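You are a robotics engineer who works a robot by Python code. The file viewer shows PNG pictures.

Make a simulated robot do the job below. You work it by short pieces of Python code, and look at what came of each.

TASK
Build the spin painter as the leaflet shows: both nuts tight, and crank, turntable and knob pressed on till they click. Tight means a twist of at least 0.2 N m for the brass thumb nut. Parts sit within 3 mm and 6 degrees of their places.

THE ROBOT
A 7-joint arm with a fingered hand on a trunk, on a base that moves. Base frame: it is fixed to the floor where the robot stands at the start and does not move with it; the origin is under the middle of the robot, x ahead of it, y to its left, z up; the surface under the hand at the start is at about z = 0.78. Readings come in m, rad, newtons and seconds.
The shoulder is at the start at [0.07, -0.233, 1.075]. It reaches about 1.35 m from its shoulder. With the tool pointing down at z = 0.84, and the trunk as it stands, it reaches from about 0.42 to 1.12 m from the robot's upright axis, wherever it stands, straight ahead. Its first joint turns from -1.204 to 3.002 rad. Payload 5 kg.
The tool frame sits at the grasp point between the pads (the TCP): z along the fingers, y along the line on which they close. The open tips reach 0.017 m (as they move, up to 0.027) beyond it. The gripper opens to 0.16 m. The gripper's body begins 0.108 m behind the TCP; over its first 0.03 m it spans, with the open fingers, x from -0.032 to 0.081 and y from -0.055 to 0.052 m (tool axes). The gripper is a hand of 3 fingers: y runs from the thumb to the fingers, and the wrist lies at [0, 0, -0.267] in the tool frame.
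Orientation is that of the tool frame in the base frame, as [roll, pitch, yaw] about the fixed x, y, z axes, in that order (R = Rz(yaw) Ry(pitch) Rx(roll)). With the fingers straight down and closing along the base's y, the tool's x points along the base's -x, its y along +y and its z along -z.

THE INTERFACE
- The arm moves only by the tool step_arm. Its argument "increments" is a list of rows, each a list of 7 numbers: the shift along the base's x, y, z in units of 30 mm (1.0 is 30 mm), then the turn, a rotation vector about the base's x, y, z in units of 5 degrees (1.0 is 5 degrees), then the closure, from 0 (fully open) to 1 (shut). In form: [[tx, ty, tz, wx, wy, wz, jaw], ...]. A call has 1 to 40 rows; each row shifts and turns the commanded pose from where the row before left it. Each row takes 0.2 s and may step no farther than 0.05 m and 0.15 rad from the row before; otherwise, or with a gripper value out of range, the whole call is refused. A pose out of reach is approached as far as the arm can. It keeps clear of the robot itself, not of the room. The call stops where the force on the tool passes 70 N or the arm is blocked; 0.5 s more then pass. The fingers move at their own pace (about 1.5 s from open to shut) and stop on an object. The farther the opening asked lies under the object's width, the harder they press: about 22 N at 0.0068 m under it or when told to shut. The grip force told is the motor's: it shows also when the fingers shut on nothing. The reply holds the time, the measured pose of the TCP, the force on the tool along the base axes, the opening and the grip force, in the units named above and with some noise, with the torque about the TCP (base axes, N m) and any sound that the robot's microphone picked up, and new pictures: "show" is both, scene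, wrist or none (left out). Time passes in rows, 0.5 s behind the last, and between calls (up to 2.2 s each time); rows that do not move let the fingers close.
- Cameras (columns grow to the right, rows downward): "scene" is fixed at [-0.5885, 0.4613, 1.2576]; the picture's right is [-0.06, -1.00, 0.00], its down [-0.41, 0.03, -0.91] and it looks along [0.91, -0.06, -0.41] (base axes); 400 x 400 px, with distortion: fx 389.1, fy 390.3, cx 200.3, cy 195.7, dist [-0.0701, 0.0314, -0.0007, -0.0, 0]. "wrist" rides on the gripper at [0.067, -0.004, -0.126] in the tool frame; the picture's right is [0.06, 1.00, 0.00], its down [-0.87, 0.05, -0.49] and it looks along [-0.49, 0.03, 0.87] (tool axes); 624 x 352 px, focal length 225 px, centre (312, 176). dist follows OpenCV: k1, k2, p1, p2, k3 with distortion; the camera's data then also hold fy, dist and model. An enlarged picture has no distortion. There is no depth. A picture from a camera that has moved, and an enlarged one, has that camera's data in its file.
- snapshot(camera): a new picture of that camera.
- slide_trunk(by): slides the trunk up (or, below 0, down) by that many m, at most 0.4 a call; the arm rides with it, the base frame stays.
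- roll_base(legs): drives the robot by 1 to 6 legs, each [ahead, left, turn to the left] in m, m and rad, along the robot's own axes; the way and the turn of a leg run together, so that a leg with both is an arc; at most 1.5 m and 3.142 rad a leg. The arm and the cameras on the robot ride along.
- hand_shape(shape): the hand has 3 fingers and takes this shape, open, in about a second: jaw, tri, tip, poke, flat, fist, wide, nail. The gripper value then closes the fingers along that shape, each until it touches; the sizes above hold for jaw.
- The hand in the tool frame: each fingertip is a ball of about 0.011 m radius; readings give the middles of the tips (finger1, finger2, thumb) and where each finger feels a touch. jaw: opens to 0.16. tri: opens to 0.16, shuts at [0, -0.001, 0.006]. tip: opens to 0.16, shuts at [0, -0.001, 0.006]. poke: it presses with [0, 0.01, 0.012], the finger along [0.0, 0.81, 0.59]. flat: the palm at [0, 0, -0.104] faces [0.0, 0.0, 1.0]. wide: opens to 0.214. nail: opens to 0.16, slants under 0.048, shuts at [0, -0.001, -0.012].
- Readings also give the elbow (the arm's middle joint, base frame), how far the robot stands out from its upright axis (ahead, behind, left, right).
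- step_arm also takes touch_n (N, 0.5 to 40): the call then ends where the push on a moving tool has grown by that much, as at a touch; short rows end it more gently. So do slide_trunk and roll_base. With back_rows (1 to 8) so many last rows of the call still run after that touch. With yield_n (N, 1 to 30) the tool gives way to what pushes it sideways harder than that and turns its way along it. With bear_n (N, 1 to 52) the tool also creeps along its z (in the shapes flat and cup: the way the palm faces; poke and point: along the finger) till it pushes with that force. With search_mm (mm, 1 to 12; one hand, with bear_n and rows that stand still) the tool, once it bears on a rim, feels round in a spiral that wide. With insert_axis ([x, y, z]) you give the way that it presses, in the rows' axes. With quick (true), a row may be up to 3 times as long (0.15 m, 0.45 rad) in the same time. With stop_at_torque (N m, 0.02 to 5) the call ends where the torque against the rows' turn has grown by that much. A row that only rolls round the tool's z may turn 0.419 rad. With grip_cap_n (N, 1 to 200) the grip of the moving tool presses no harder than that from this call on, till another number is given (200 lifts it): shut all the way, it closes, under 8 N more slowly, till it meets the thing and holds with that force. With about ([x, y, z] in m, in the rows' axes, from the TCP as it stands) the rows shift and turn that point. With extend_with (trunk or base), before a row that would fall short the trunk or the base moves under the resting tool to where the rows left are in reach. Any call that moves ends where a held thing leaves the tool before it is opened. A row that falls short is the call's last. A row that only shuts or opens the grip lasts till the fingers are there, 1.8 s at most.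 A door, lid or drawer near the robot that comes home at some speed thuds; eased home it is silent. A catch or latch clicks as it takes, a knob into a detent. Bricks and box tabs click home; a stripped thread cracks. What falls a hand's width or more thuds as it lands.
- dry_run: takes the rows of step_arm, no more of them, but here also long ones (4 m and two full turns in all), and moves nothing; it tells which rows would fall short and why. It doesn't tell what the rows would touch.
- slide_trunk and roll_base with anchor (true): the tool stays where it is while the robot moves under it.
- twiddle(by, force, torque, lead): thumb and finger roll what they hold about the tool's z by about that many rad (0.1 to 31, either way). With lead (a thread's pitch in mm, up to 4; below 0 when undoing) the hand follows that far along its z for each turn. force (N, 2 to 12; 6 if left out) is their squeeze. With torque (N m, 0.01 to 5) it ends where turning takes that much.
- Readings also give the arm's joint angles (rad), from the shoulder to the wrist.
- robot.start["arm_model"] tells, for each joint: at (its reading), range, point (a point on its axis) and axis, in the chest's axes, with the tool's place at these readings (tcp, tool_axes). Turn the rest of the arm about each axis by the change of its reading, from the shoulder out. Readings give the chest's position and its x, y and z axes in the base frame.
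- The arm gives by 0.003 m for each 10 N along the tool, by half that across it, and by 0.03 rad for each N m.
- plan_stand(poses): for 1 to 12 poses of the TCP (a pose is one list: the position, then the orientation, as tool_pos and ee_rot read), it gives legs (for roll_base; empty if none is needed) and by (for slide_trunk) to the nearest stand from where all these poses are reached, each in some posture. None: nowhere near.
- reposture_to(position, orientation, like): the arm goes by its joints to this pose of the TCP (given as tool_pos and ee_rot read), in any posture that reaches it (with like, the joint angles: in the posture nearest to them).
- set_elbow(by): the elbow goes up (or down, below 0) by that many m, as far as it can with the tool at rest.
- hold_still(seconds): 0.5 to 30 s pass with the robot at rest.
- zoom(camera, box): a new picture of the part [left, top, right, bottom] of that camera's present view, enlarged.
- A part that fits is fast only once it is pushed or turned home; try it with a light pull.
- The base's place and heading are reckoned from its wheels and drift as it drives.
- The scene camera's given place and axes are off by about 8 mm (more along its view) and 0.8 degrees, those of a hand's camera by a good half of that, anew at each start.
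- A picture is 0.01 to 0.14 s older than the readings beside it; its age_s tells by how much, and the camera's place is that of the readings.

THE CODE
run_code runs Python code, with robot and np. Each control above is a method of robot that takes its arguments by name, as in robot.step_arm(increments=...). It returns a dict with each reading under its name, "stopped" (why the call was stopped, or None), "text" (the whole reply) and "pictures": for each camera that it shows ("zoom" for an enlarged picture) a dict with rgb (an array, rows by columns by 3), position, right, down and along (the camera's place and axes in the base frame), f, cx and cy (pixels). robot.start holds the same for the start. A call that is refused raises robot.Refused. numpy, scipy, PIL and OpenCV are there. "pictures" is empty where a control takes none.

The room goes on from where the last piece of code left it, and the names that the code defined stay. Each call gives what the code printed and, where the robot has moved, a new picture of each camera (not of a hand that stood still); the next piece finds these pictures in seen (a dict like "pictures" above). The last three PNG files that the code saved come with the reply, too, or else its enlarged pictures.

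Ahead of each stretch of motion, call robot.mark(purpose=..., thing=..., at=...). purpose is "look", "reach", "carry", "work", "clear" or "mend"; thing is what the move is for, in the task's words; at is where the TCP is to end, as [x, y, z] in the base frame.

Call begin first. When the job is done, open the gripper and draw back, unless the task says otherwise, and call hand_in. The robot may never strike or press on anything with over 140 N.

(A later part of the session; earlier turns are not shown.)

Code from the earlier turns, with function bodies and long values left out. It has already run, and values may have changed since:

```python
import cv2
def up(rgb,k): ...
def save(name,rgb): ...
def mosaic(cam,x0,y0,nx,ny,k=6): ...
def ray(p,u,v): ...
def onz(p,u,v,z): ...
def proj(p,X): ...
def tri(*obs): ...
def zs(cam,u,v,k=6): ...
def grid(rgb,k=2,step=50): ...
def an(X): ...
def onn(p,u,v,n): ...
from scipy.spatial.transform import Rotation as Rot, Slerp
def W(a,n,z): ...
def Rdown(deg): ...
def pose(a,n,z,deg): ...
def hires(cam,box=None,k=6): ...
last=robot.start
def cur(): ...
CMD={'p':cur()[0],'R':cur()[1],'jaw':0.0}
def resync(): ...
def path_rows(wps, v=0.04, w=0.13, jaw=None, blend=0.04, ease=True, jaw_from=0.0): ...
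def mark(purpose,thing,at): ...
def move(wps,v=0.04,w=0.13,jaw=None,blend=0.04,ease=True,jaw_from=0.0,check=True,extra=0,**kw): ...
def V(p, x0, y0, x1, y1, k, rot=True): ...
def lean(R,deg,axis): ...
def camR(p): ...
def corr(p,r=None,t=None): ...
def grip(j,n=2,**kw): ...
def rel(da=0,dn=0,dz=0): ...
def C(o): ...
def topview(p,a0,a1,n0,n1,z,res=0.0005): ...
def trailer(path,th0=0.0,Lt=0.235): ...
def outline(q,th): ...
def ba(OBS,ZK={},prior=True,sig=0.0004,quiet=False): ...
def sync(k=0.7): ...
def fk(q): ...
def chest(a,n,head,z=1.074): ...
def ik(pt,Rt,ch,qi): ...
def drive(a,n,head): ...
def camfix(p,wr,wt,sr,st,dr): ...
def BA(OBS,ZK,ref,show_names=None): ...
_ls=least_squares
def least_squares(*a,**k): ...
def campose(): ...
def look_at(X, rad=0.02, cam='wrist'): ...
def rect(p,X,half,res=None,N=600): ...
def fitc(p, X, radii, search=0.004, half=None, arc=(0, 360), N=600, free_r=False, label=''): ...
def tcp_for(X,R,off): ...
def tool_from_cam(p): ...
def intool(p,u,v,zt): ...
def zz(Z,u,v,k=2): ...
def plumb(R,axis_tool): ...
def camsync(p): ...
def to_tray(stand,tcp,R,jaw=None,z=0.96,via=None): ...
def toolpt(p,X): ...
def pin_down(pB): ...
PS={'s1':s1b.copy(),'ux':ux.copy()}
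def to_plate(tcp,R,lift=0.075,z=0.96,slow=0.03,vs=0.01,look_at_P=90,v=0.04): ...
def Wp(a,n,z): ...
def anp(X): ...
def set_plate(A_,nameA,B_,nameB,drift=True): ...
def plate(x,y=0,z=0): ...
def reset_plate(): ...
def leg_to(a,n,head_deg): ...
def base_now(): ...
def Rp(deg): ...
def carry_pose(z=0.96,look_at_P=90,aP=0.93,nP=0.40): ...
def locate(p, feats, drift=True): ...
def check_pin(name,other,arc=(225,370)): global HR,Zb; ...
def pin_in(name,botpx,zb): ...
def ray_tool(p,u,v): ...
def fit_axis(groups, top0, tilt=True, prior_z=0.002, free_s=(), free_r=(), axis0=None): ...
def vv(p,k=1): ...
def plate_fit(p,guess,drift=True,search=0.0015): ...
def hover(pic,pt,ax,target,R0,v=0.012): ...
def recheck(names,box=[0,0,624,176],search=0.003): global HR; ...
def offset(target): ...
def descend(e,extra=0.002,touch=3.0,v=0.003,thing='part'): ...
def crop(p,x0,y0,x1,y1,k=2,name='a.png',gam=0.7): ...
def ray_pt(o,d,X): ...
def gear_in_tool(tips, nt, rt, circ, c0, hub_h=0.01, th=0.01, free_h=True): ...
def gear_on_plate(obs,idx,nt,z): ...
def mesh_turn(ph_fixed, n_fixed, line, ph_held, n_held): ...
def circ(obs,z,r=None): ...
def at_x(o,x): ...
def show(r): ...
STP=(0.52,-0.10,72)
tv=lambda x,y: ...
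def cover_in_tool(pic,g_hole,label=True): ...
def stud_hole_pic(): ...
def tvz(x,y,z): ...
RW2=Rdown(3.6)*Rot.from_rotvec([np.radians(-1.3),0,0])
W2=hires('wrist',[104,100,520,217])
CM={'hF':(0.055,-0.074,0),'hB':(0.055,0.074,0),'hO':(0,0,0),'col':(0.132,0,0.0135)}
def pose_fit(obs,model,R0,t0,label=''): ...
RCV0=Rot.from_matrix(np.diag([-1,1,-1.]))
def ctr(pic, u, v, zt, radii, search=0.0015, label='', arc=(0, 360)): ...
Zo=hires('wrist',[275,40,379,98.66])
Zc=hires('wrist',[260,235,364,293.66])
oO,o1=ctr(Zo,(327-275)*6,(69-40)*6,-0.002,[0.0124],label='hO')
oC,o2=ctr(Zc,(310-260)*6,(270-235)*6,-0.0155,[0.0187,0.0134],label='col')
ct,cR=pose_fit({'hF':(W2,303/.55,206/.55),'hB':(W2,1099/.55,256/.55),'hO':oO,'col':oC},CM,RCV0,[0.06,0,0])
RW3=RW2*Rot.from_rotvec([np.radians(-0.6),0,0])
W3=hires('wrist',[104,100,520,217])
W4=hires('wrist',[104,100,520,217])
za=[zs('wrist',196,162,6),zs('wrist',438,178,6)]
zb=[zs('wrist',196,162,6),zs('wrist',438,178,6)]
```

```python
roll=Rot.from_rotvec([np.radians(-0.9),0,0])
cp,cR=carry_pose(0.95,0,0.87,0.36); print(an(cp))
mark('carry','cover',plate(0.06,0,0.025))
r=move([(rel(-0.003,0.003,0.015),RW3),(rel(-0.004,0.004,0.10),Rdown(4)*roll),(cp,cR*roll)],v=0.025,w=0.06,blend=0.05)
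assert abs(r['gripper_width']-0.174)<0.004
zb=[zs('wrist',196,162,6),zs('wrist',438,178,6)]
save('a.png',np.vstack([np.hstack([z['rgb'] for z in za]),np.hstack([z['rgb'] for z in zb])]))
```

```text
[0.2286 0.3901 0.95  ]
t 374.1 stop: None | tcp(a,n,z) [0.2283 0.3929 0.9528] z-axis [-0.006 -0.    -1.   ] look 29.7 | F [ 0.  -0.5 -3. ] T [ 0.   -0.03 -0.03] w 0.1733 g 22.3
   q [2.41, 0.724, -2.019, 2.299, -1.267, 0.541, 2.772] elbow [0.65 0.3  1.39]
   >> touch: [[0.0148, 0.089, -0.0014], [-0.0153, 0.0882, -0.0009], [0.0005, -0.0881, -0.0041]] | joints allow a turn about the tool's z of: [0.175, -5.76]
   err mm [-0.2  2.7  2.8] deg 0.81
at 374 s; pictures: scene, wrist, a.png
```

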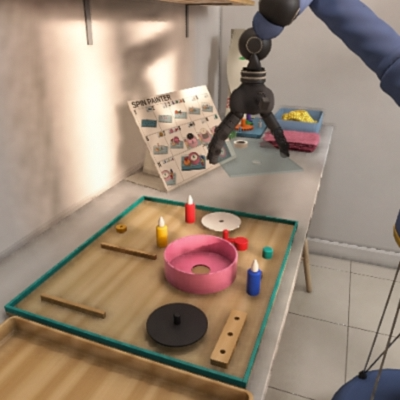

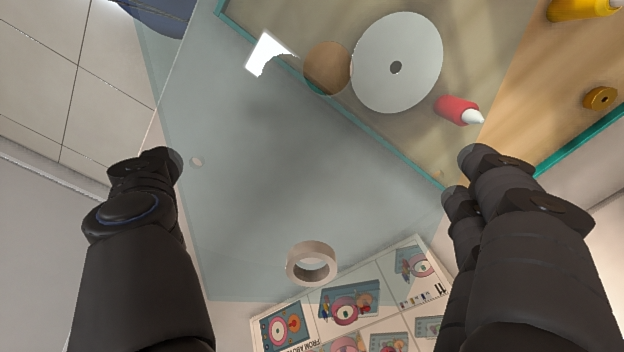

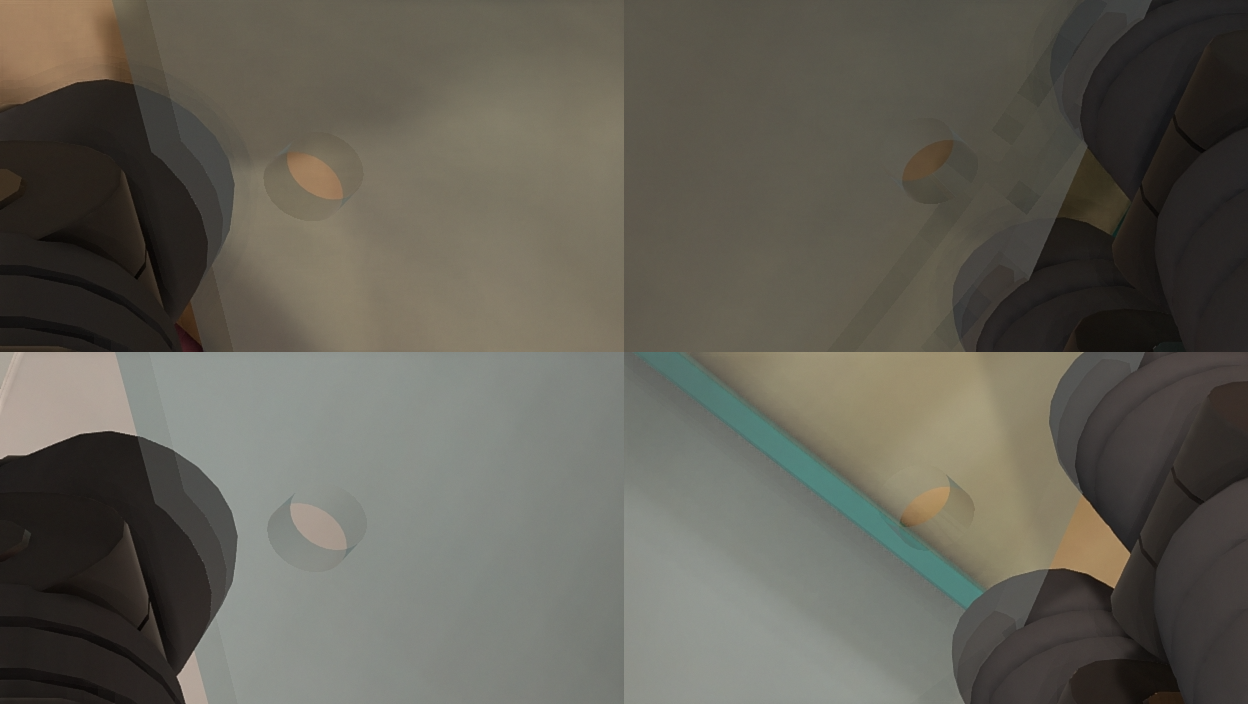

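```python
r=drive(*STP)
zc=[zs('wrist',196,162,6),zs('wrist',438,178,6)]
tz=np.mean([t[2] for t in r['touch'][:2]]); print(r['touch'],tz)
if tz<0.0012:
    reset_plate(); RCP=Rot.from_euler('z',np.arctan2(PS['ux'][1],PS['ux'][0]))*Rdown(24.5)*roll
    tg=plate(0.0595,0,0.084); p=CMD['p'].copy(); mid=np.r_[p[:2]+(tg[:2]-p[:2])*0.85,0.92]
    r=move([(mid,RCP),(tg,RCP)],v=0.025,w=0.06,blend=0.06,extra=1)
zd=[zs('wrist',196,162,6),zs('wrist',438,178,6)]
save('a.png',np.vstack([np.hstack([z['rgb'] for z in zz_]) for zz_ in (zb,zc,zd)]))
K1=hires('wrist',[104,0,520,293]); save('b.png',cv2.resize(K1['rgb'],None,fx=0.55,fy=0.55,interpolation=cv2.INTER_AREA))
```

```text
t 376.9 stop: None | tcp(a,n,z) [0.8873 0.3173 0.9527] z-axis [ 0.002  0.002 -1.   ] look -3.4 | F [ 0.   0.2 -2.7] T [-0.   -0.02 -0.01] w 0.1732 g 22.1
   q [2.41, 0.721, -2.018, 2.3, -1.269, 0.541, 2.775] elbow [1.19 0.01 1.39]
   >> touch: [[0.0147, 0.0884, -0.0009], [-0.0148, 0.0881, -0.0012], [0.0003, -0.0879, -0.0037]]
   base [ 0.5143 -0.129 ] 68.4
[[0.0147, 0.0884, -0.0009], [-0.0148, 0.0881, -0.0012], [0.0003, -0.0879, -0.0037]] -0.00105
t 380.6 stop: None | tcp(a,n,z) [1.1466 0.5852 0.8851] z-axis [-0.003  0.017 -1.   ] look 0.6 | F [-0.3 -0.5 -2.4] T [-0.   -0.02 -0.03] w 0.1732 g 21.6
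   q [2.161, 0.559, -2.286, 1.426, -1.253, 0.527, 1.965] elbow [1.16 0.14 1.33]
   >> touch: [[0.0147, 0.088, 0.0002], [-0.0148, 0.0881, -0.0003], [-0.0007, -0.0873, -0.0023]] | joints allow a turn about the tool's z of: [1.047, -5.061]
   err mm [ 0.4 -0.3  0.6] deg 0.37
at 381 s; pictures: scene, wrist, a.png, b.png
```

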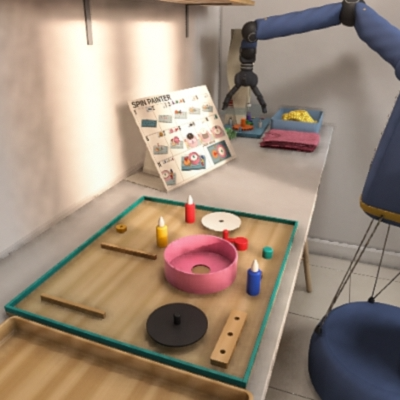

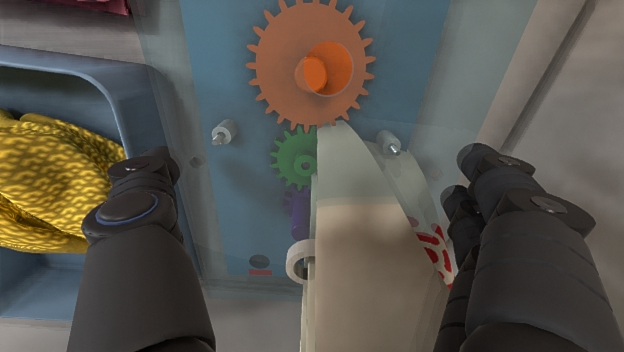

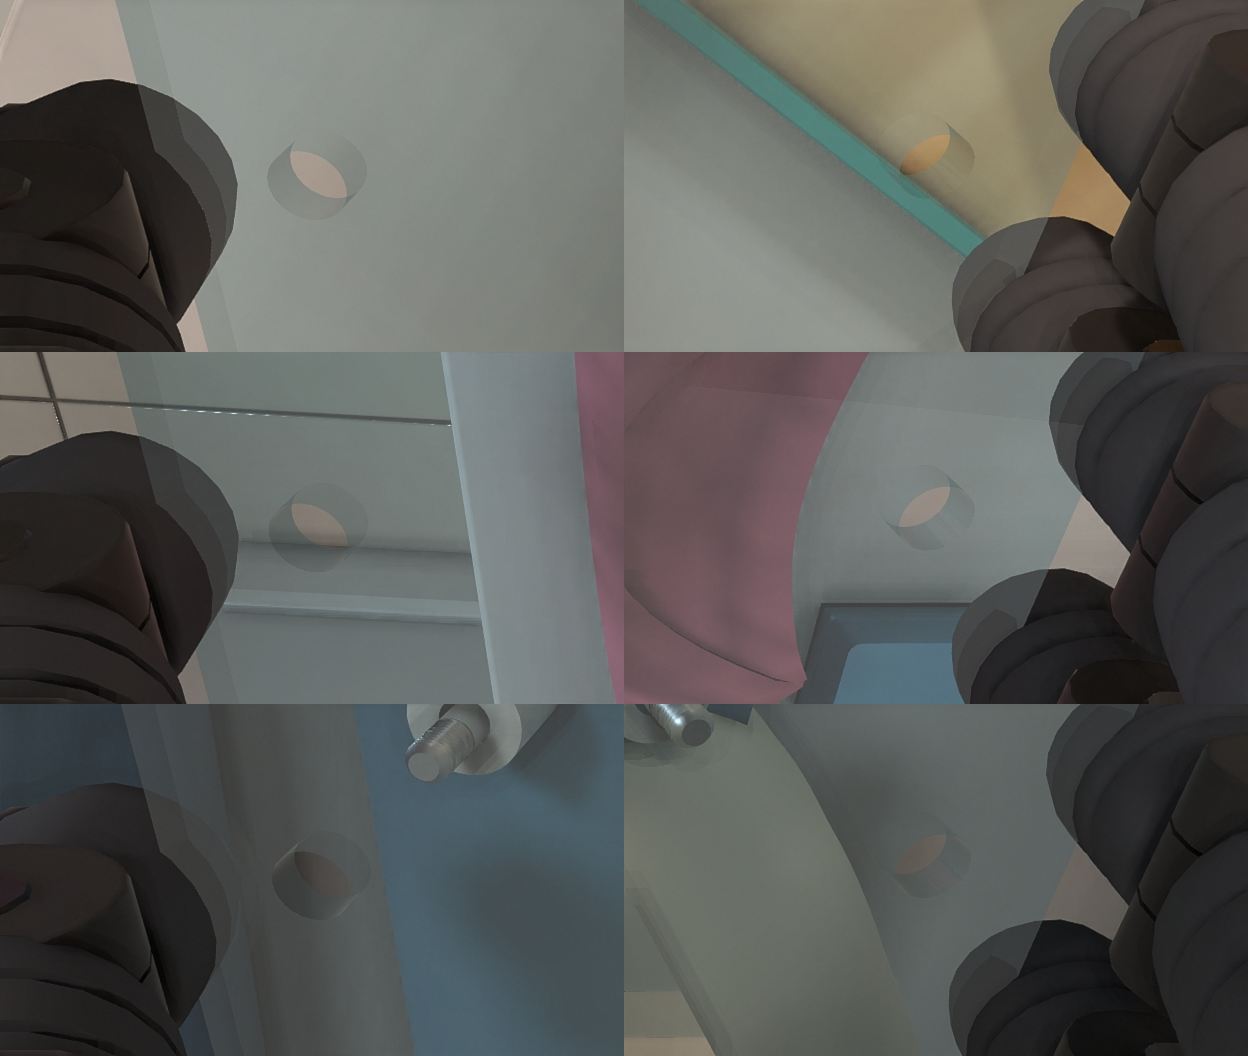

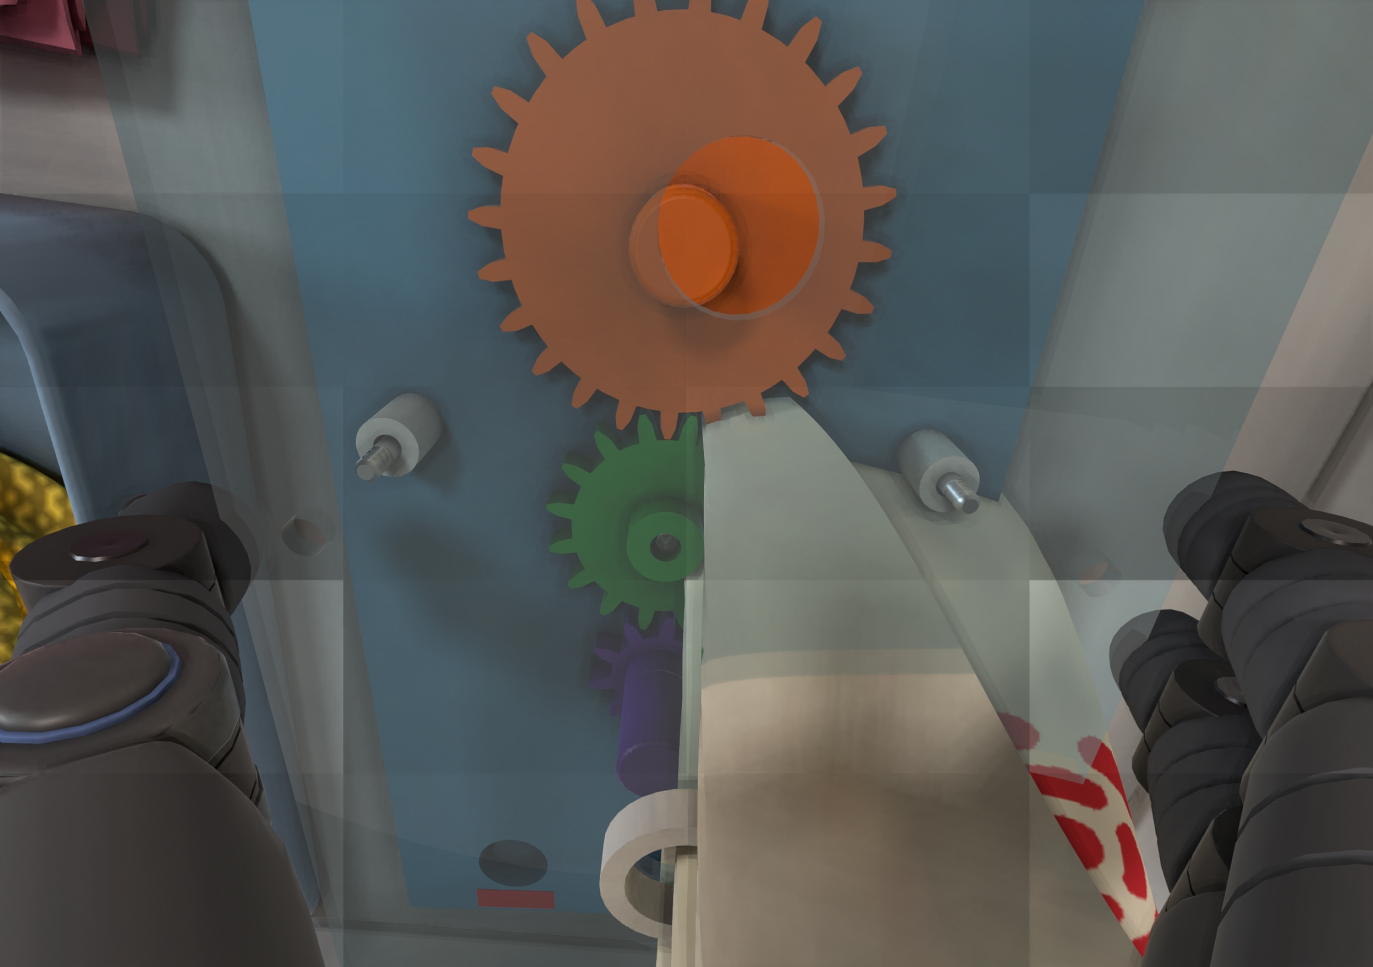

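```python
F={}
F['stF'],o1=fitc(zd[0],onz(corr(zd[0]),424,62,plate('stF')[2]),[0.002],0.0006,N=300,label='stF')
F['stB'],o2=fitc(zd[1],onz(corr(zd[1]),73,29,plate('stB')[2]),[0.002],0.0006,N=300,label='stB')
F['otop'],o3=fitc(K1,onz(corr(K1),684/.55,247/.55,plate('otop')[2]),[0.0097],0.001,N=300,label='otop')
F['gtop'],o4=fitc(K1,onz(corr(K1),665/.55,547/.55,plate('gtop')[2]),[0.0043,0.011],0.001,N=300,label='gtop')
print('stud distance',np.linalg.norm(F['stF']-F['stB']))
locate(K1,F)
oC,o5=ctr(K1,688/.55,878/.55,-0.0125,[0.0187,0.0134],0.003,label='col',arc=(180,360))
save('a.png',np.hstack([o1,o2,o3,o4,o5]))
ct,cR=pose_fit({'hF':(zd[0],322,169),'hB':(zd[1],297,148),'hO':(K1,740/.55,227/.55),'col':oC},CM,RCV0,[0.06,0,0])
ct2,cR2=pose_fit({'hF':(zd[0],322,169),'hB':(zd[1],297,148),'hO':(K1,740/.55,227/.55)},CM,RCV0,[0.06,0,0])
save('b.png',up(zs('scene',243,115,6)['rgb'],2))
```

```text
fit stF [1.1475 0.5072 0.8375] off mm [ 0.1 -0.1] score 0.66 r x1.000
  fit stB [1.1463 0.6556 0.8375] off mm [-0.1 -0.2] score 0.36 r x1.000
  fit otop [1.0922 0.5798 0.8465] off mm [ 0.6 -0.4] score 0.47 r x1.000
  fit gtop [1.1711 0.5808 0.8215] off mm [0.2 0.1] score 0.75 r x1.000
stud distance 0.1484056683914405
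  plate s1 [1.0918 0.5802 0.8004] angle 0.65 res mm [0.25 0.71 0.61 0.68]
  fit col [1.2182 0.5886 0.8958] off mm [ 3.1 -0.9] score 0.73 r x1.000
 origin mm [60.1  1.2  1.1] rot deg [ 1.04 -0.47  0.25] +- [0.18 0.22 0.08] res mm [0.27 0.02 0.21 0.2 ]
 origin mm [59.9  1.5  4.6] rot deg [ 1.35 -4.12  0.26] +- [ 1.24 16.81  0.37] res mm [0.09 0.09 0.14]
at 381 s; pictures: a.png, b.png
```

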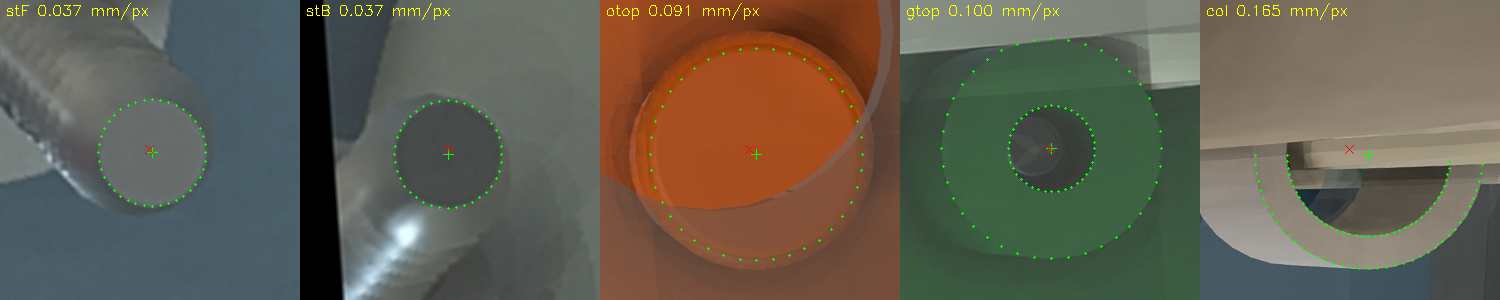

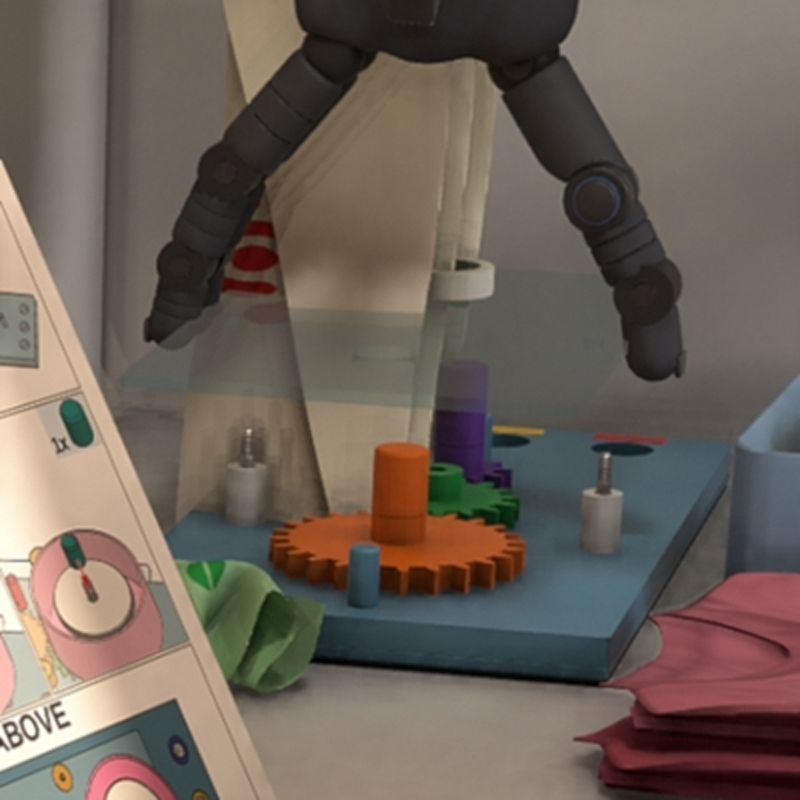

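```python
def stud_frame(F):
    m=(F['stF']+F['stB'])/2; d=F['stB']-F['stF']; return m,np.arctan2(d[1],d[0])-np.pi/2
m,yaw=stud_frame(F); m[2]=plate('stF')[2]; print(an(m),np.degrees(yaw)+24.5)
Rt=Rot.from_euler('z',yaw)*cR.inv(); hp=ct+cR.apply([0.055,0,0])
CMD['p'],CMD['R']=tool_from_cam(K1)
tg=tcp_for(m+[0,0,0.0062],Rt,hp); mark('work','cover',tg-[0,0,0.018])
r=move([(tg+[0,0,0.023],Rt),(tg,Rt)],v=0.004,w=0.01,blend=0.006,touch_n=2.5)
K2=hires('wrist',[104,0,520,293]); save('b.png',cv2.resize(K2['rgb'],None,fx=0.55,fy=0.55,interpolation=cv2.INTER_AREA))
zd=[zs('wrist',196,157,6),zs('wrist',436,172,6)]; save('a.png',np.hstack([(255*(z['rgb']/255.)**0.7).astype(np.uint8) for z in zd]))
```

```text
[1.1469 0.5814 0.8374] 0.47775356941793845
t 384.2 stop: None | tcp(a,n,z) [1.154  0.5783 0.846 ] z-axis [-0.003  0.02  -1.   ] look 0.9 | F [-0.6  0.7 -3.6] T [-0.02  0.    0.01] w 0.1732 g 22.0
   q [2.129, 0.581, -2.3, 1.454, -1.206, 0.49, 1.977] elbow [1.17 0.14 1.31]
   >> touch: [[0.0152, 0.0882, -0.0004], [-0.0154, 0.0879, -0.0002], [-0.0003, -0.0874, -0.0024]] | joints allow a turn about the tool's z of: [1.047, -5.061]
   err mm [ 2.  -2.1  1.8] deg 0.36
at 384 s; pictures: scene, wrist, b.png, a.png
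```

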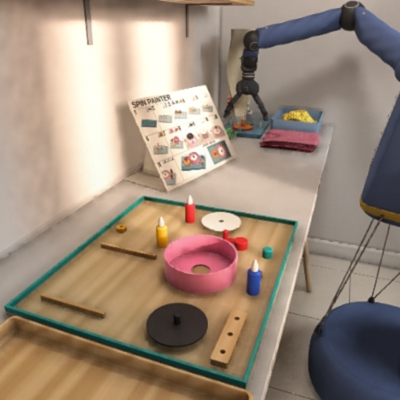

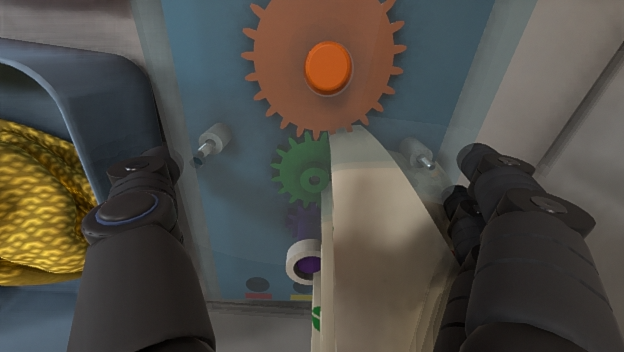

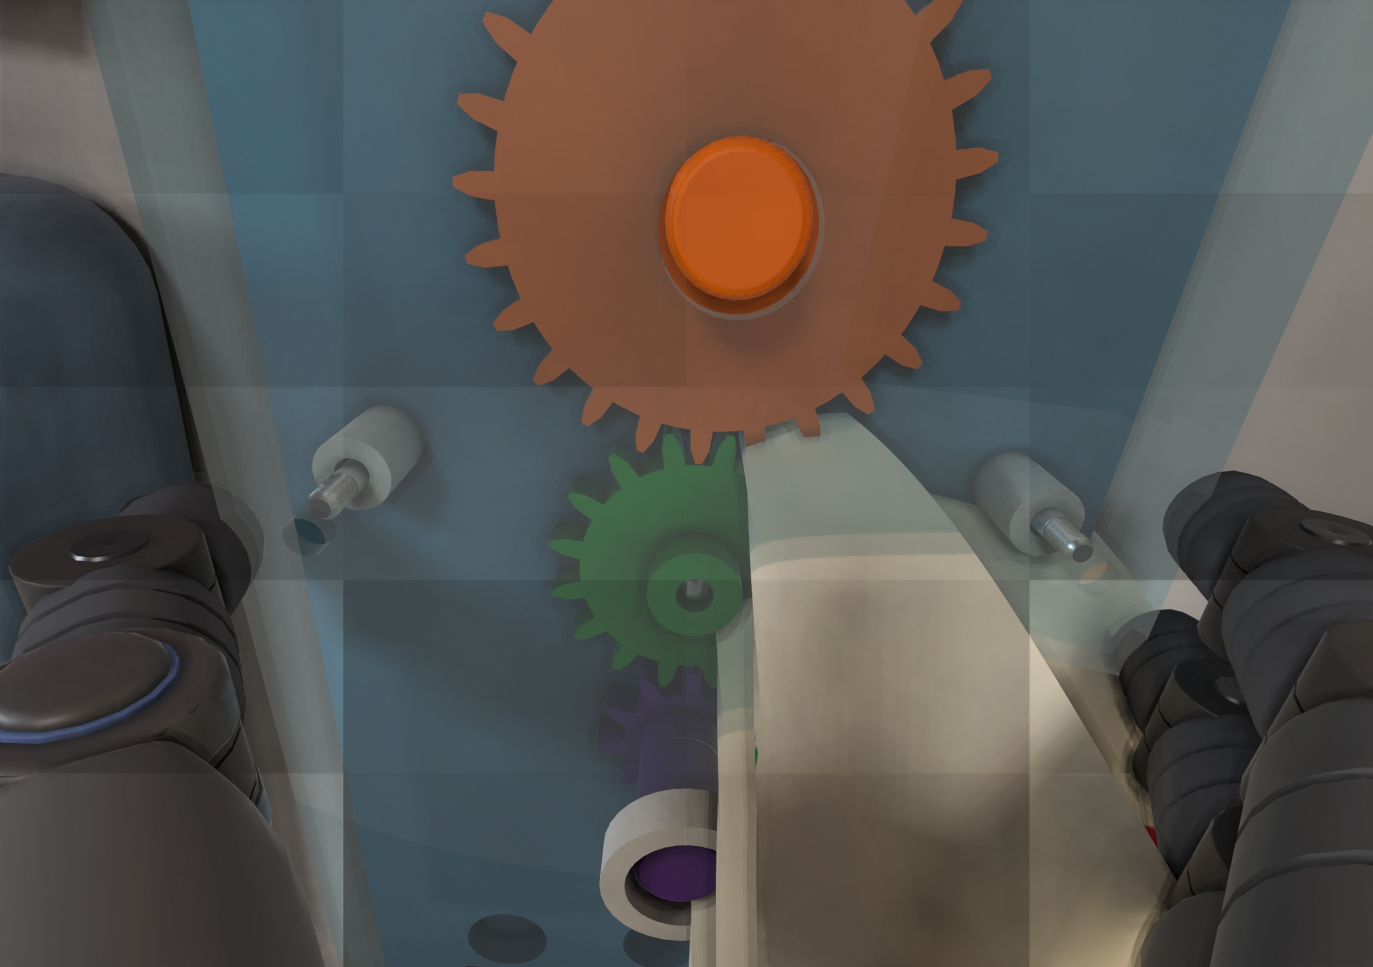

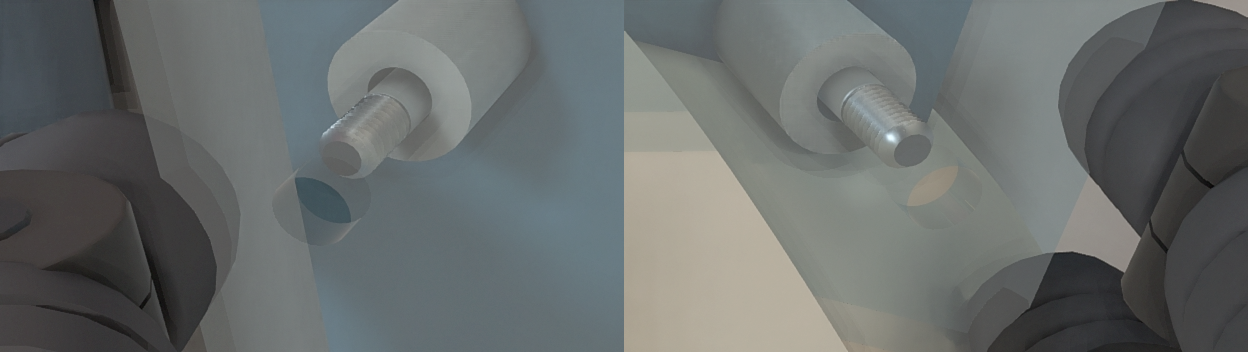

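```python
tc,Rc=tool_from_cam(K2)
def pair(oa,ob,d=0.148):
    s=_ls(lambda z:[np.linalg.norm(onz(*C(oa),z[0])-onz(*C(ob),z[0]))-d],[0.84],x_scale=0.001); return onz(*C(oa),s.x[0]),onz(*C(ob),s.x[0])
hF,hB=pair((zd[0],323,200),(zd[1],308,187)); sF,sB=pair((zd[0],342,160),(zd[1],287,151))
print(an(hF),an(hB),an(sF),an(sB)); print('front',(an(sF-hF)*1000).round(1),'rear',(an(sB-hB)*1000).round(1))
print('model holes',an(tc+Rc.apply(ct+cR.apply(CM['hF']))),an(tc+Rc.apply(ct+cR.apply(CM['hB']))))
oh,_=fitc(K2,onz(corr(K2),741/.55,218/.55,sF[2]+0.009),[0.0097],0.001,N=300,label='otop'); print('orange hole',an(tc+Rc.apply(ct)))
save('a.png',_)
```

```text
[1.1499 0.5065 0.8439] [1.1484 0.6545 0.8439] [1.148  0.5064 0.8384] [1.147  0.6544 0.8384]
front [-1.9 -0.1 -5.5] rear [-1.4 -0.1 -5.5]
model holes [1.1495 0.5063 0.8441] [1.1479 0.6543 0.8442]
  fit otop [1.0929 0.5791 0.8474] off mm [ 0.9 -0.4] score 0.58 r x1.000
orange hole [1.0937 0.5797 0.8438]
at 384 s; pictures: a.png
```

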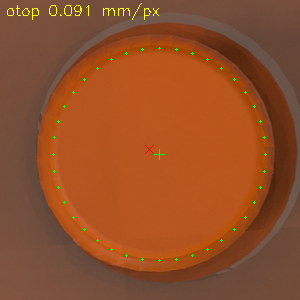

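```python
CMD['p']=tc.copy(); Rt2=Rot.from_euler('z',np.radians(-0.15))*CMD['R']
mark('work','cover',rel(-0.0016,0,-0.0185))
r=move([(rel(-0.0015,-0.0002,-0.001),Rt2),(rel(-0.0015,-0.0002,-0.0205),Rt2)],v=0.0025,w=0.01,blend=0,ease=False,touch_n=3.5)
print('down mm',(tc[2]-cur()[0][2])*1000)
zd=[zs('wrist',196,162,6),zs('wrist',436,176,6)]; save('a.png',np.hstack([(255*(z['rgb']/255.)**0.7).astype(np.uint8) for z in zd]))
save('b.png',up(zs('scene',243,120,6)['rgb'],2))
```

```text
t 386.9 stop: stopped in row 9: the force on the tool changed by as much as was asked; the commanded pose now lies on the row's line, as far along as the tool got | tcp(a,n,z) [1.1521 0.5793 0.825 ] z-axis [-0.002  0.019 -1.   ] look 0.9 | F [ 0.1 -0.2 -1. ] T [ 0.01 -0.03 -0.01] w 0.1732 g 21.6
   q [2.105, 0.588, -2.293, 1.463, -1.194, 0.466, 1.988] elbow [1.18 0.14 1.3 ]
   >> touch: [[0.0144, 0.0881, -0.0007], [-0.0156, 0.0877, -0.0007], [0.0002, -0.0883, -0.0036]] | joints allow a turn about the tool's z of: [1.047, -5.061] | stopped in row 9: the force on the tool changed by as much as was asked; the commanded pose now lies on the row's line, as far along as the tool got
   err mm [-0.2  0.1  0.8] deg 0.49
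down mm 19.747611167910904
at 387 s; pictures: scene, wrist, a.png, b.png
```

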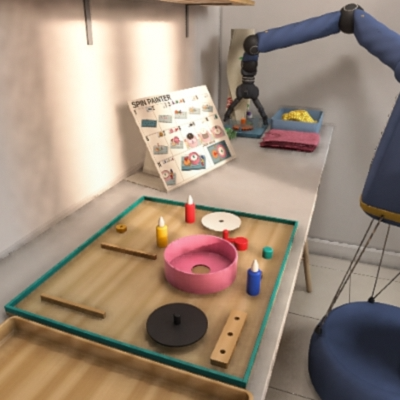

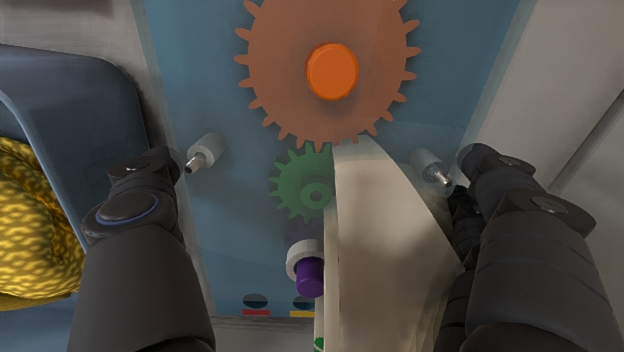

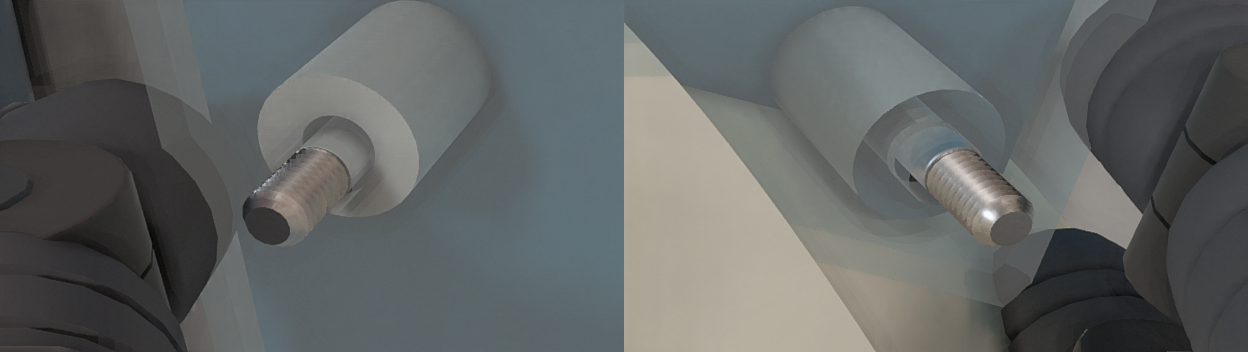

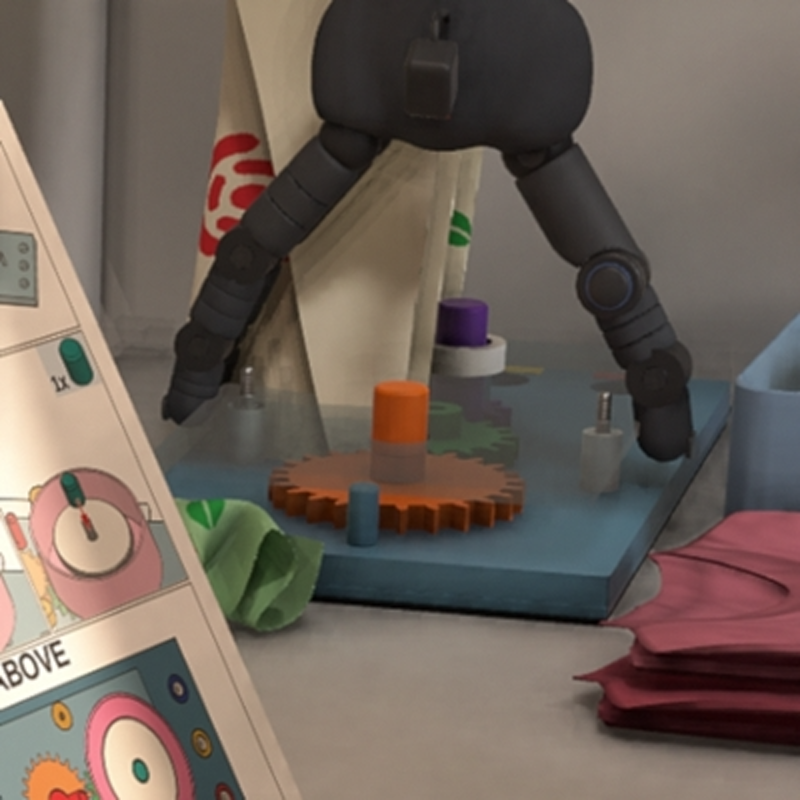

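```python
resync(); mark('clear','cover',rel(0,0,0.07)); grip(0.145,1)
K3=hires('wrist',[0,0,312,352])
save('b.png',up(zs('scene',243,120,6)['rgb'],2))
cp,cR_=carry_pose(0.96,60)
r=move([(rel(0,0,0.085),None),(cp,cR_)],blend=0.05,v=0.04)
NB=Wp(-0.0075,0.655,0.80); mark('reach','brass thumb nut',NB)
show(robot.hand_shape(shape='nail')); CMD['jaw']=0.0
drive(0.24,-0.17,103)
RN=Rp(90)*Rot.from_rotvec([np.radians(-2.2),0,0]); tg=NB+np.array([0,0,0.03]); p=CMD['p'].copy(); mid=np.r_[p[:2]+(tg[:2]-p[:2])*0.93,0.905]
r=move([(mid,RN),(tg,RN)],blend=0.05,extra=1,jaw=0.78)
N1=hires('wrist',[260,100,364,217]); fa=crop(N1,0,0,624,702,1.5,'a.png')
```

```text
t 388.6 stop: None | tcp(a,n,z) [1.1522 0.5793 0.8247] z-axis [-0.002  0.019 -1.   ] look 0.9 | F [1.  0.4 0.8] T [ 0.02  0.04 -0.02] w 0.1815 g 0.2
   q [2.103, 0.588, -2.293, 1.461, -1.194, 0.466, 1.986] elbow [1.18 0.15 1.29]
   >> mean force: [-0.15, 0.41, -0.21] | joints allow a turn about the tool's z of: [1.047, -5.061]
t 391.8 stop: None | tcp(a,n,z) [0.8929 0.3389 0.9617] z-axis [-0.003 -0.008 -1.   ] look 56.6 | F [0.6 0.9 0.5] T [0.03 0.   0.02] w 0.1815 g 0.1
   q [2.457, 0.681, -2.1, 2.241, -1.22, 0.569, 1.686] elbow [1.17 0.02 1.42]
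   >> joints allow a turn about the tool's z of: [1.222, -4.712]
   err mm [-0.2  0.1  1.7] deg 0.47
t 392.7 stop: None | tcp(a,n,z) [0.8931 0.339  0.9615] z-axis [-0.005 -0.007 -1.   ] look 56.4 | F [ 0.4  0.8 -0.1] T [ 0.01 -0.03  0.03] w 0.16 g 0.0
   q [2.457, 0.681, -2.1, 2.241, -1.22, 0.571, 1.686] elbow [1.17 0.02 1.42]
t 395.1 stop: None | tcp(a,n,z) [0.3131 0.4223 0.9607] z-axis [ 0.002 -0.009 -1.   ] look 87.7 | F [-2.1  0.2  0.8] T [ 0.01 -0.    0.  ] w 0.16 g 0.2
   q [2.457, 0.681, -2.1, 2.241, -1.22, 0.571, 1.686] elbow [0.72 0.29 1.42]
   base [ 0.2282 -0.1711] 99.5
t 398.5 stop: None | tcp(a,n,z) [0.0305 0.6606 0.8295] z-axis [-0.037  0.004 -0.999] look 86.7 | F [ 0.4 -0.1 -0.4] T [0.   0.04 0.  ] w 0.0357 g 0.0
   q [2.068, 0.134, -2.155, 1.459, -1.07, 0.538, 1.553] elbow [0.41 0.44 1.32]
   >> joints allow a turn about the tool's z of: [1.571, -4.712]
   err mm [ 1.3 -0.  -0.5] deg 0.13
at 399 s; pictures: scene, wrist, b.png, a.png
```

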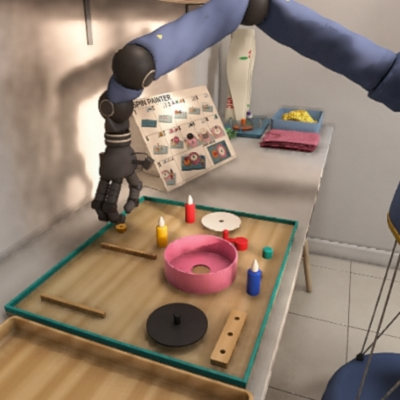

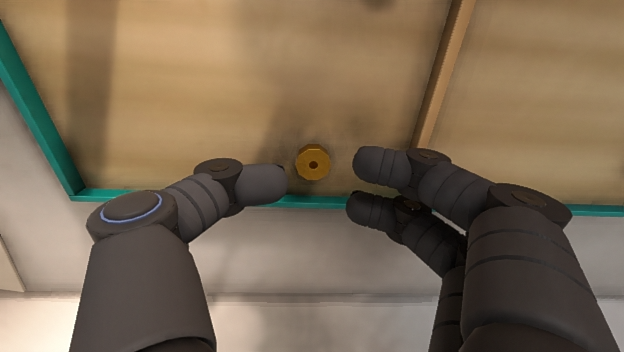

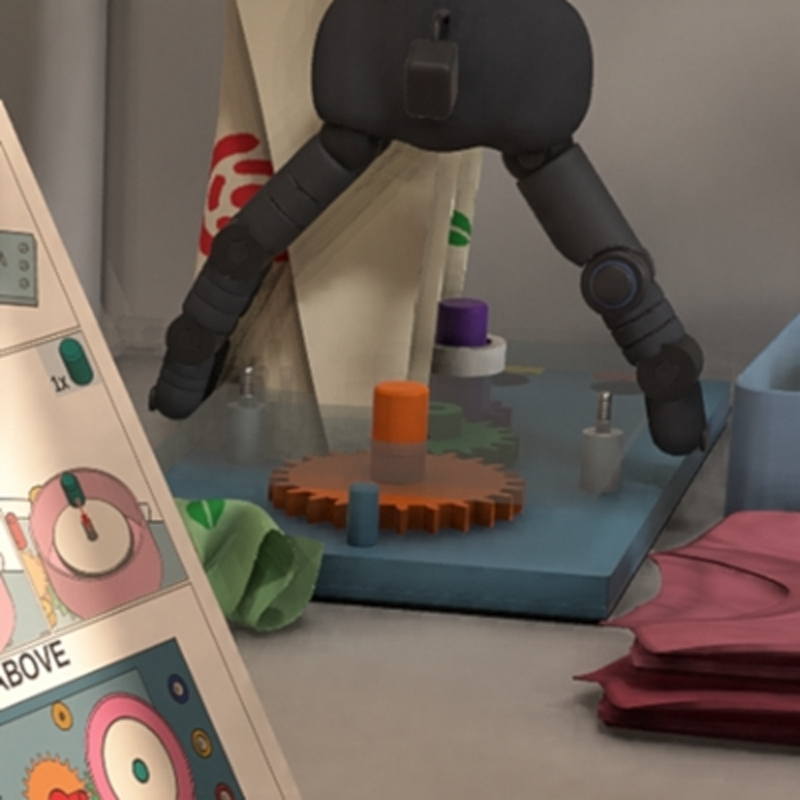

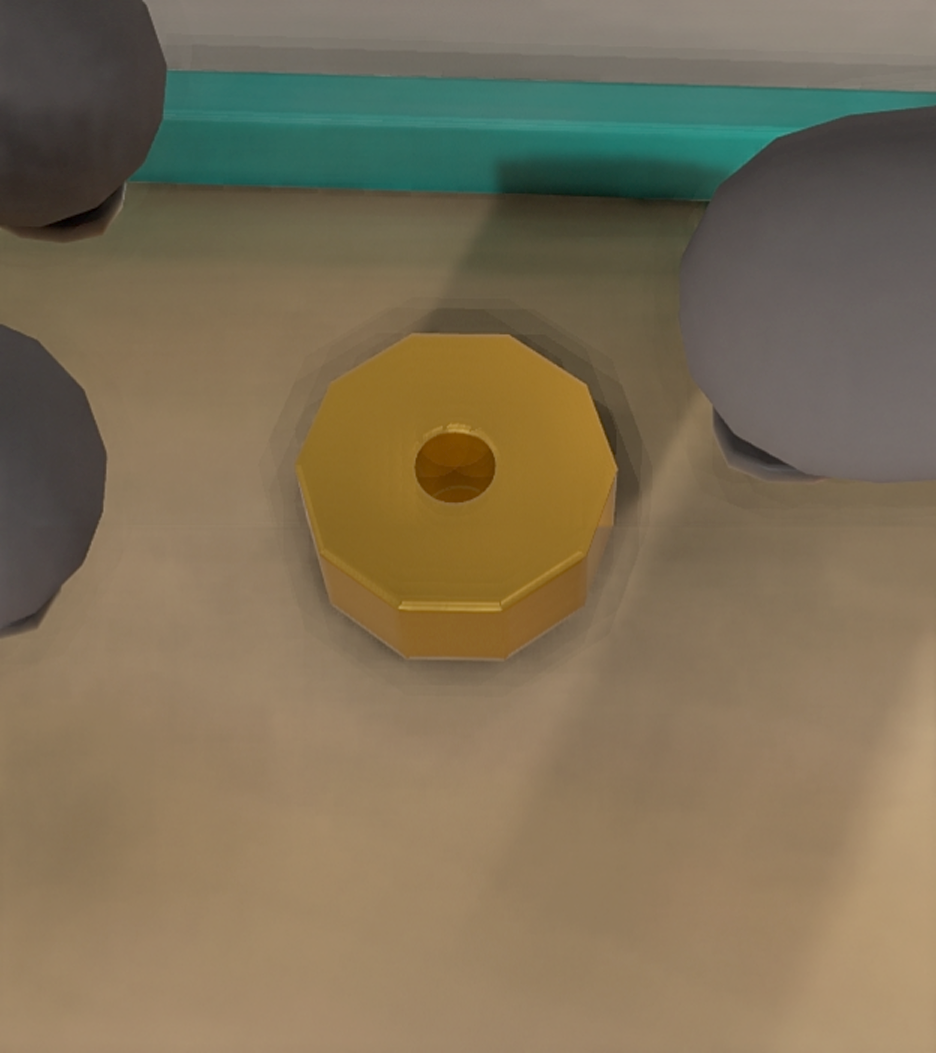

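```python
nt=fa([(616,470),(586,384),(510,335),(413,334),(331,383),(297,468),(320,555),(399,609),(502,610),(584,557)])
for z in (0.797,0.799,0.801):
    nc,nph=gear_on_plate(nt,range(10),10,z); P=[onz(*C(o),z) for o in nt]
    hs=[]
    for k,o in zip((6,7,8,9),fa([(331,603),(406,658),(505,660),(584,606)])):
        oo,d=ray(*C(o)); t=((P[k]-oo)[:2]@d[:2])/(d[:2]@d[:2]); hs.append(z-(oo+d*t)[2])
    print('   height',np.round(hs,4),'phase',np.degrees(nph)+24.5)
print('rim foot',an(onz(*C(fa([(400,191)])[0]),0.788)))
print('hole r',circ(fa([(415,468),(496,466),(455,503),(456,430)]),0.799)[1])
```

```text
centre [0.032  0.6713 0.797 ] r 0.0140 phase(base) -26.0 res mm [0.15 0.2  0.19 0.15 0.09 0.28 0.23 0.02 0.07 0.25]
   height [0.0102 0.0109 0.0112 0.0104] phase -1.5071183039981229
  centre [0.0321 0.6703 0.799 ] r 0.0138 phase(base) -26.0 res mm [0.14 0.2  0.18 0.15 0.09 0.27 0.22 0.02 0.07 0.24]
   height [0.0101 0.0108 0.011  0.0103] phase -1.507118303998265
  centre [0.0322 0.6693 0.801 ] r 0.0136 phase(base) -26.0 res mm [0.14 0.2  0.18 0.15 0.09 0.27 0.22 0.02 0.07 0.24]
   height [0.01   0.0106 0.0109 0.0101] phase -1.507118303998066
rim foot [0.026  0.7068 0.788 ]
hole r 0.0034833937847918864
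at 399 s; pictures: none, as the robot has not moved
```

```python
CMD['p'],CMD['R']=tool_from_cam(N1)
nc,_=gear_on_plate(nt,range(10),10,0.7985)
RN=Rdown(99)*Rot.from_rotvec([np.radians(-2.3),0,0])
tg=tcp_for(nc-[0,0,0.011],RN,[0,0.0015,0]); mark('reach','brass thumb nut',tg)
r=move([(tg+[0,0,0.022],RN),(tg+[0,0,0.008],RN)],v=0.012,blend=0.012,jaw=0.815)
N2=hires('wrist',[260,100,364,217]); X2,o=fitc(N2,nc,[0.0034,0.0134],0.003,N=400,label='nut'); t=toolpt(N2,X2); print(t.round(4),last['fingertips']); save('a.png',o)
```

```text
centre [0.0321 0.6706 0.7985] r 0.0138 phase(base) -26.0 res mm [0.15 0.2  0.18 0.15 0.09 0.27 0.22 0.02 0.07 0.24]
t 399.9 stop: None | tcp(a,n,z) [0.0326 0.6708 0.7946] z-axis [-0.039 -0.01  -0.999] look 99.0 | F [0.1 0.  0.8] T [-0.01  0.05 -0.01] w 0.0286 g 0.2
   q [2.037, 0.12, -2.201, 1.435, -1.019, 0.541, 1.337] elbow [0.39 0.44 1.3 ]
   >> joints allow a turn about the tool's z of: [1.745, -4.538]
   err mm [-1.  -0.  -0.8] deg 0.23
  fit nut [0.0323 0.6692 0.7985] off mm [ 0.2 -1.4] score 0.82 r x1.000
[ 0.0003  0.0016 -0.0044] [[0.0157, 0.0255, -0.012], [-0.0149, 0.0254, -0.0132], [0.0, -0.0255, -0.0139]]
at 400 s; pictures: scene, wrist, a.png
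```

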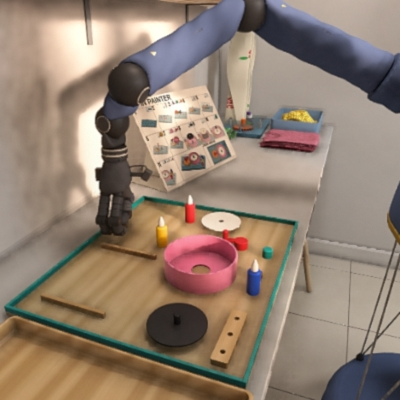

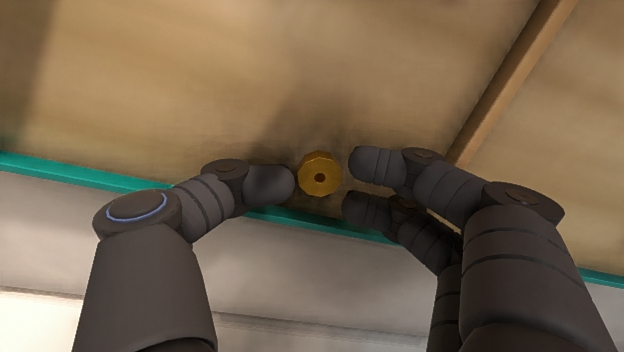

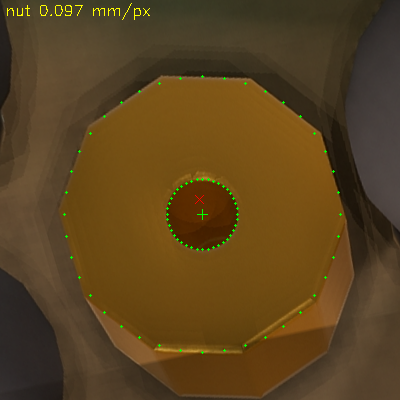

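```python
CMD['p'],_=tool_from_cam(N2)
r=move([(rel(0.0003,0,-0.012),None)],v=0.003,ease=False,touch_n=4.0)
r=grip(1.0,2,grip_cap_n=7,bear_n=4); resync(); print(last['fingertips'])
N3=hires('wrist',[260,100,364,217])
mark('carry','brass thumb nut',plate('stB'))
r=move([(rel(0,0,0.016),None)],v=0.004,ease=False,check=False)
N4=hires('wrist',[260,100,364,217]); save('b.png',N3['rgb'][::-1,::-1]); fa=crop(N4,60,20,460,420,3,'a.png')
```

```text
t 401.6 stop: stopped in row 5: the force on the tool changed by as much as was asked; the commanded pose now lies on the row's line, as far along as the tool got | tcp(a,n,z) [0.0334 0.6705 0.7869] z-axis [-0.038 -0.009 -0.999] look 99.0 | F [-0.4 -0.2  1.6] T [ 0.02 -0.07  0.01] w 0.0297 g 0.0
   q [2.035, 0.113, -2.215, 1.435, -1.004, 0.539, 1.346] elbow [0.39 0.45 1.3 ]
   >> touch: [-, -, [0.0006, -0.0271, -0.002]] | joints allow a turn about the tool's z of: [1.745, -4.538] | stopped in row 5: the force on the tool changed by as much as was asked; the commanded pose now lies on the row's line, as far along as the tool got
   err mm [-0.6  0.9  4.8] deg 0.2
t 403.5 stop: None | tcp(a,n,z) [0.0329 0.6704 0.7864] z-axis [-0.038 -0.009 -0.999] look 98.8 | F [1.6 0.7 4.1] T [ 0.01 -0.09  0.  ] w 0.0138 g 6.8
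   q [2.033, 0.113, -2.213, 1.435, -1.004, 0.539, 1.346] elbow [0.39 0.45 1.3 ]
   >> mean force: [1.67, -0.04, 3.91] | touch: [[0.0092, 0.0108, -0.0116], [-0.0091, 0.0058, -0.0123], [-0.0001, -0.0152, -0.0093]] | joints allow a turn about the tool's z of: [1.745, -4.538]
[[0.015, 0.0181, -0.0114], [-0.0147, 0.0123, -0.012], [-0.0008, -0.0214, -0.0142]]
t 405.4 stop: None | tcp(a,n,z) [0.0322 0.6696 0.8014] z-axis [-0.04  -0.009 -0.999] look 99.0 | F [0.1 0.4 0.2] T [ 0.01 -0.02  0.02] w 0.0136 g 6.9
   q [2.049, 0.117, -2.204, 1.435, -1.016, 0.552, 1.34] elbow [0.39 0.44 1.31]
   >> touch: [[0.0093, 0.0109, -0.0117], [-0.0084, 0.0066, -0.0119], [-0.0005, -0.012, -0.013]] | joints allow a turn about the tool's z of: [1.745, -4.538]
   err mm [-0.6 -0.8 -1. ] deg 0.21
at 405 s; pictures: scene, wrist, b.png, a.png
```

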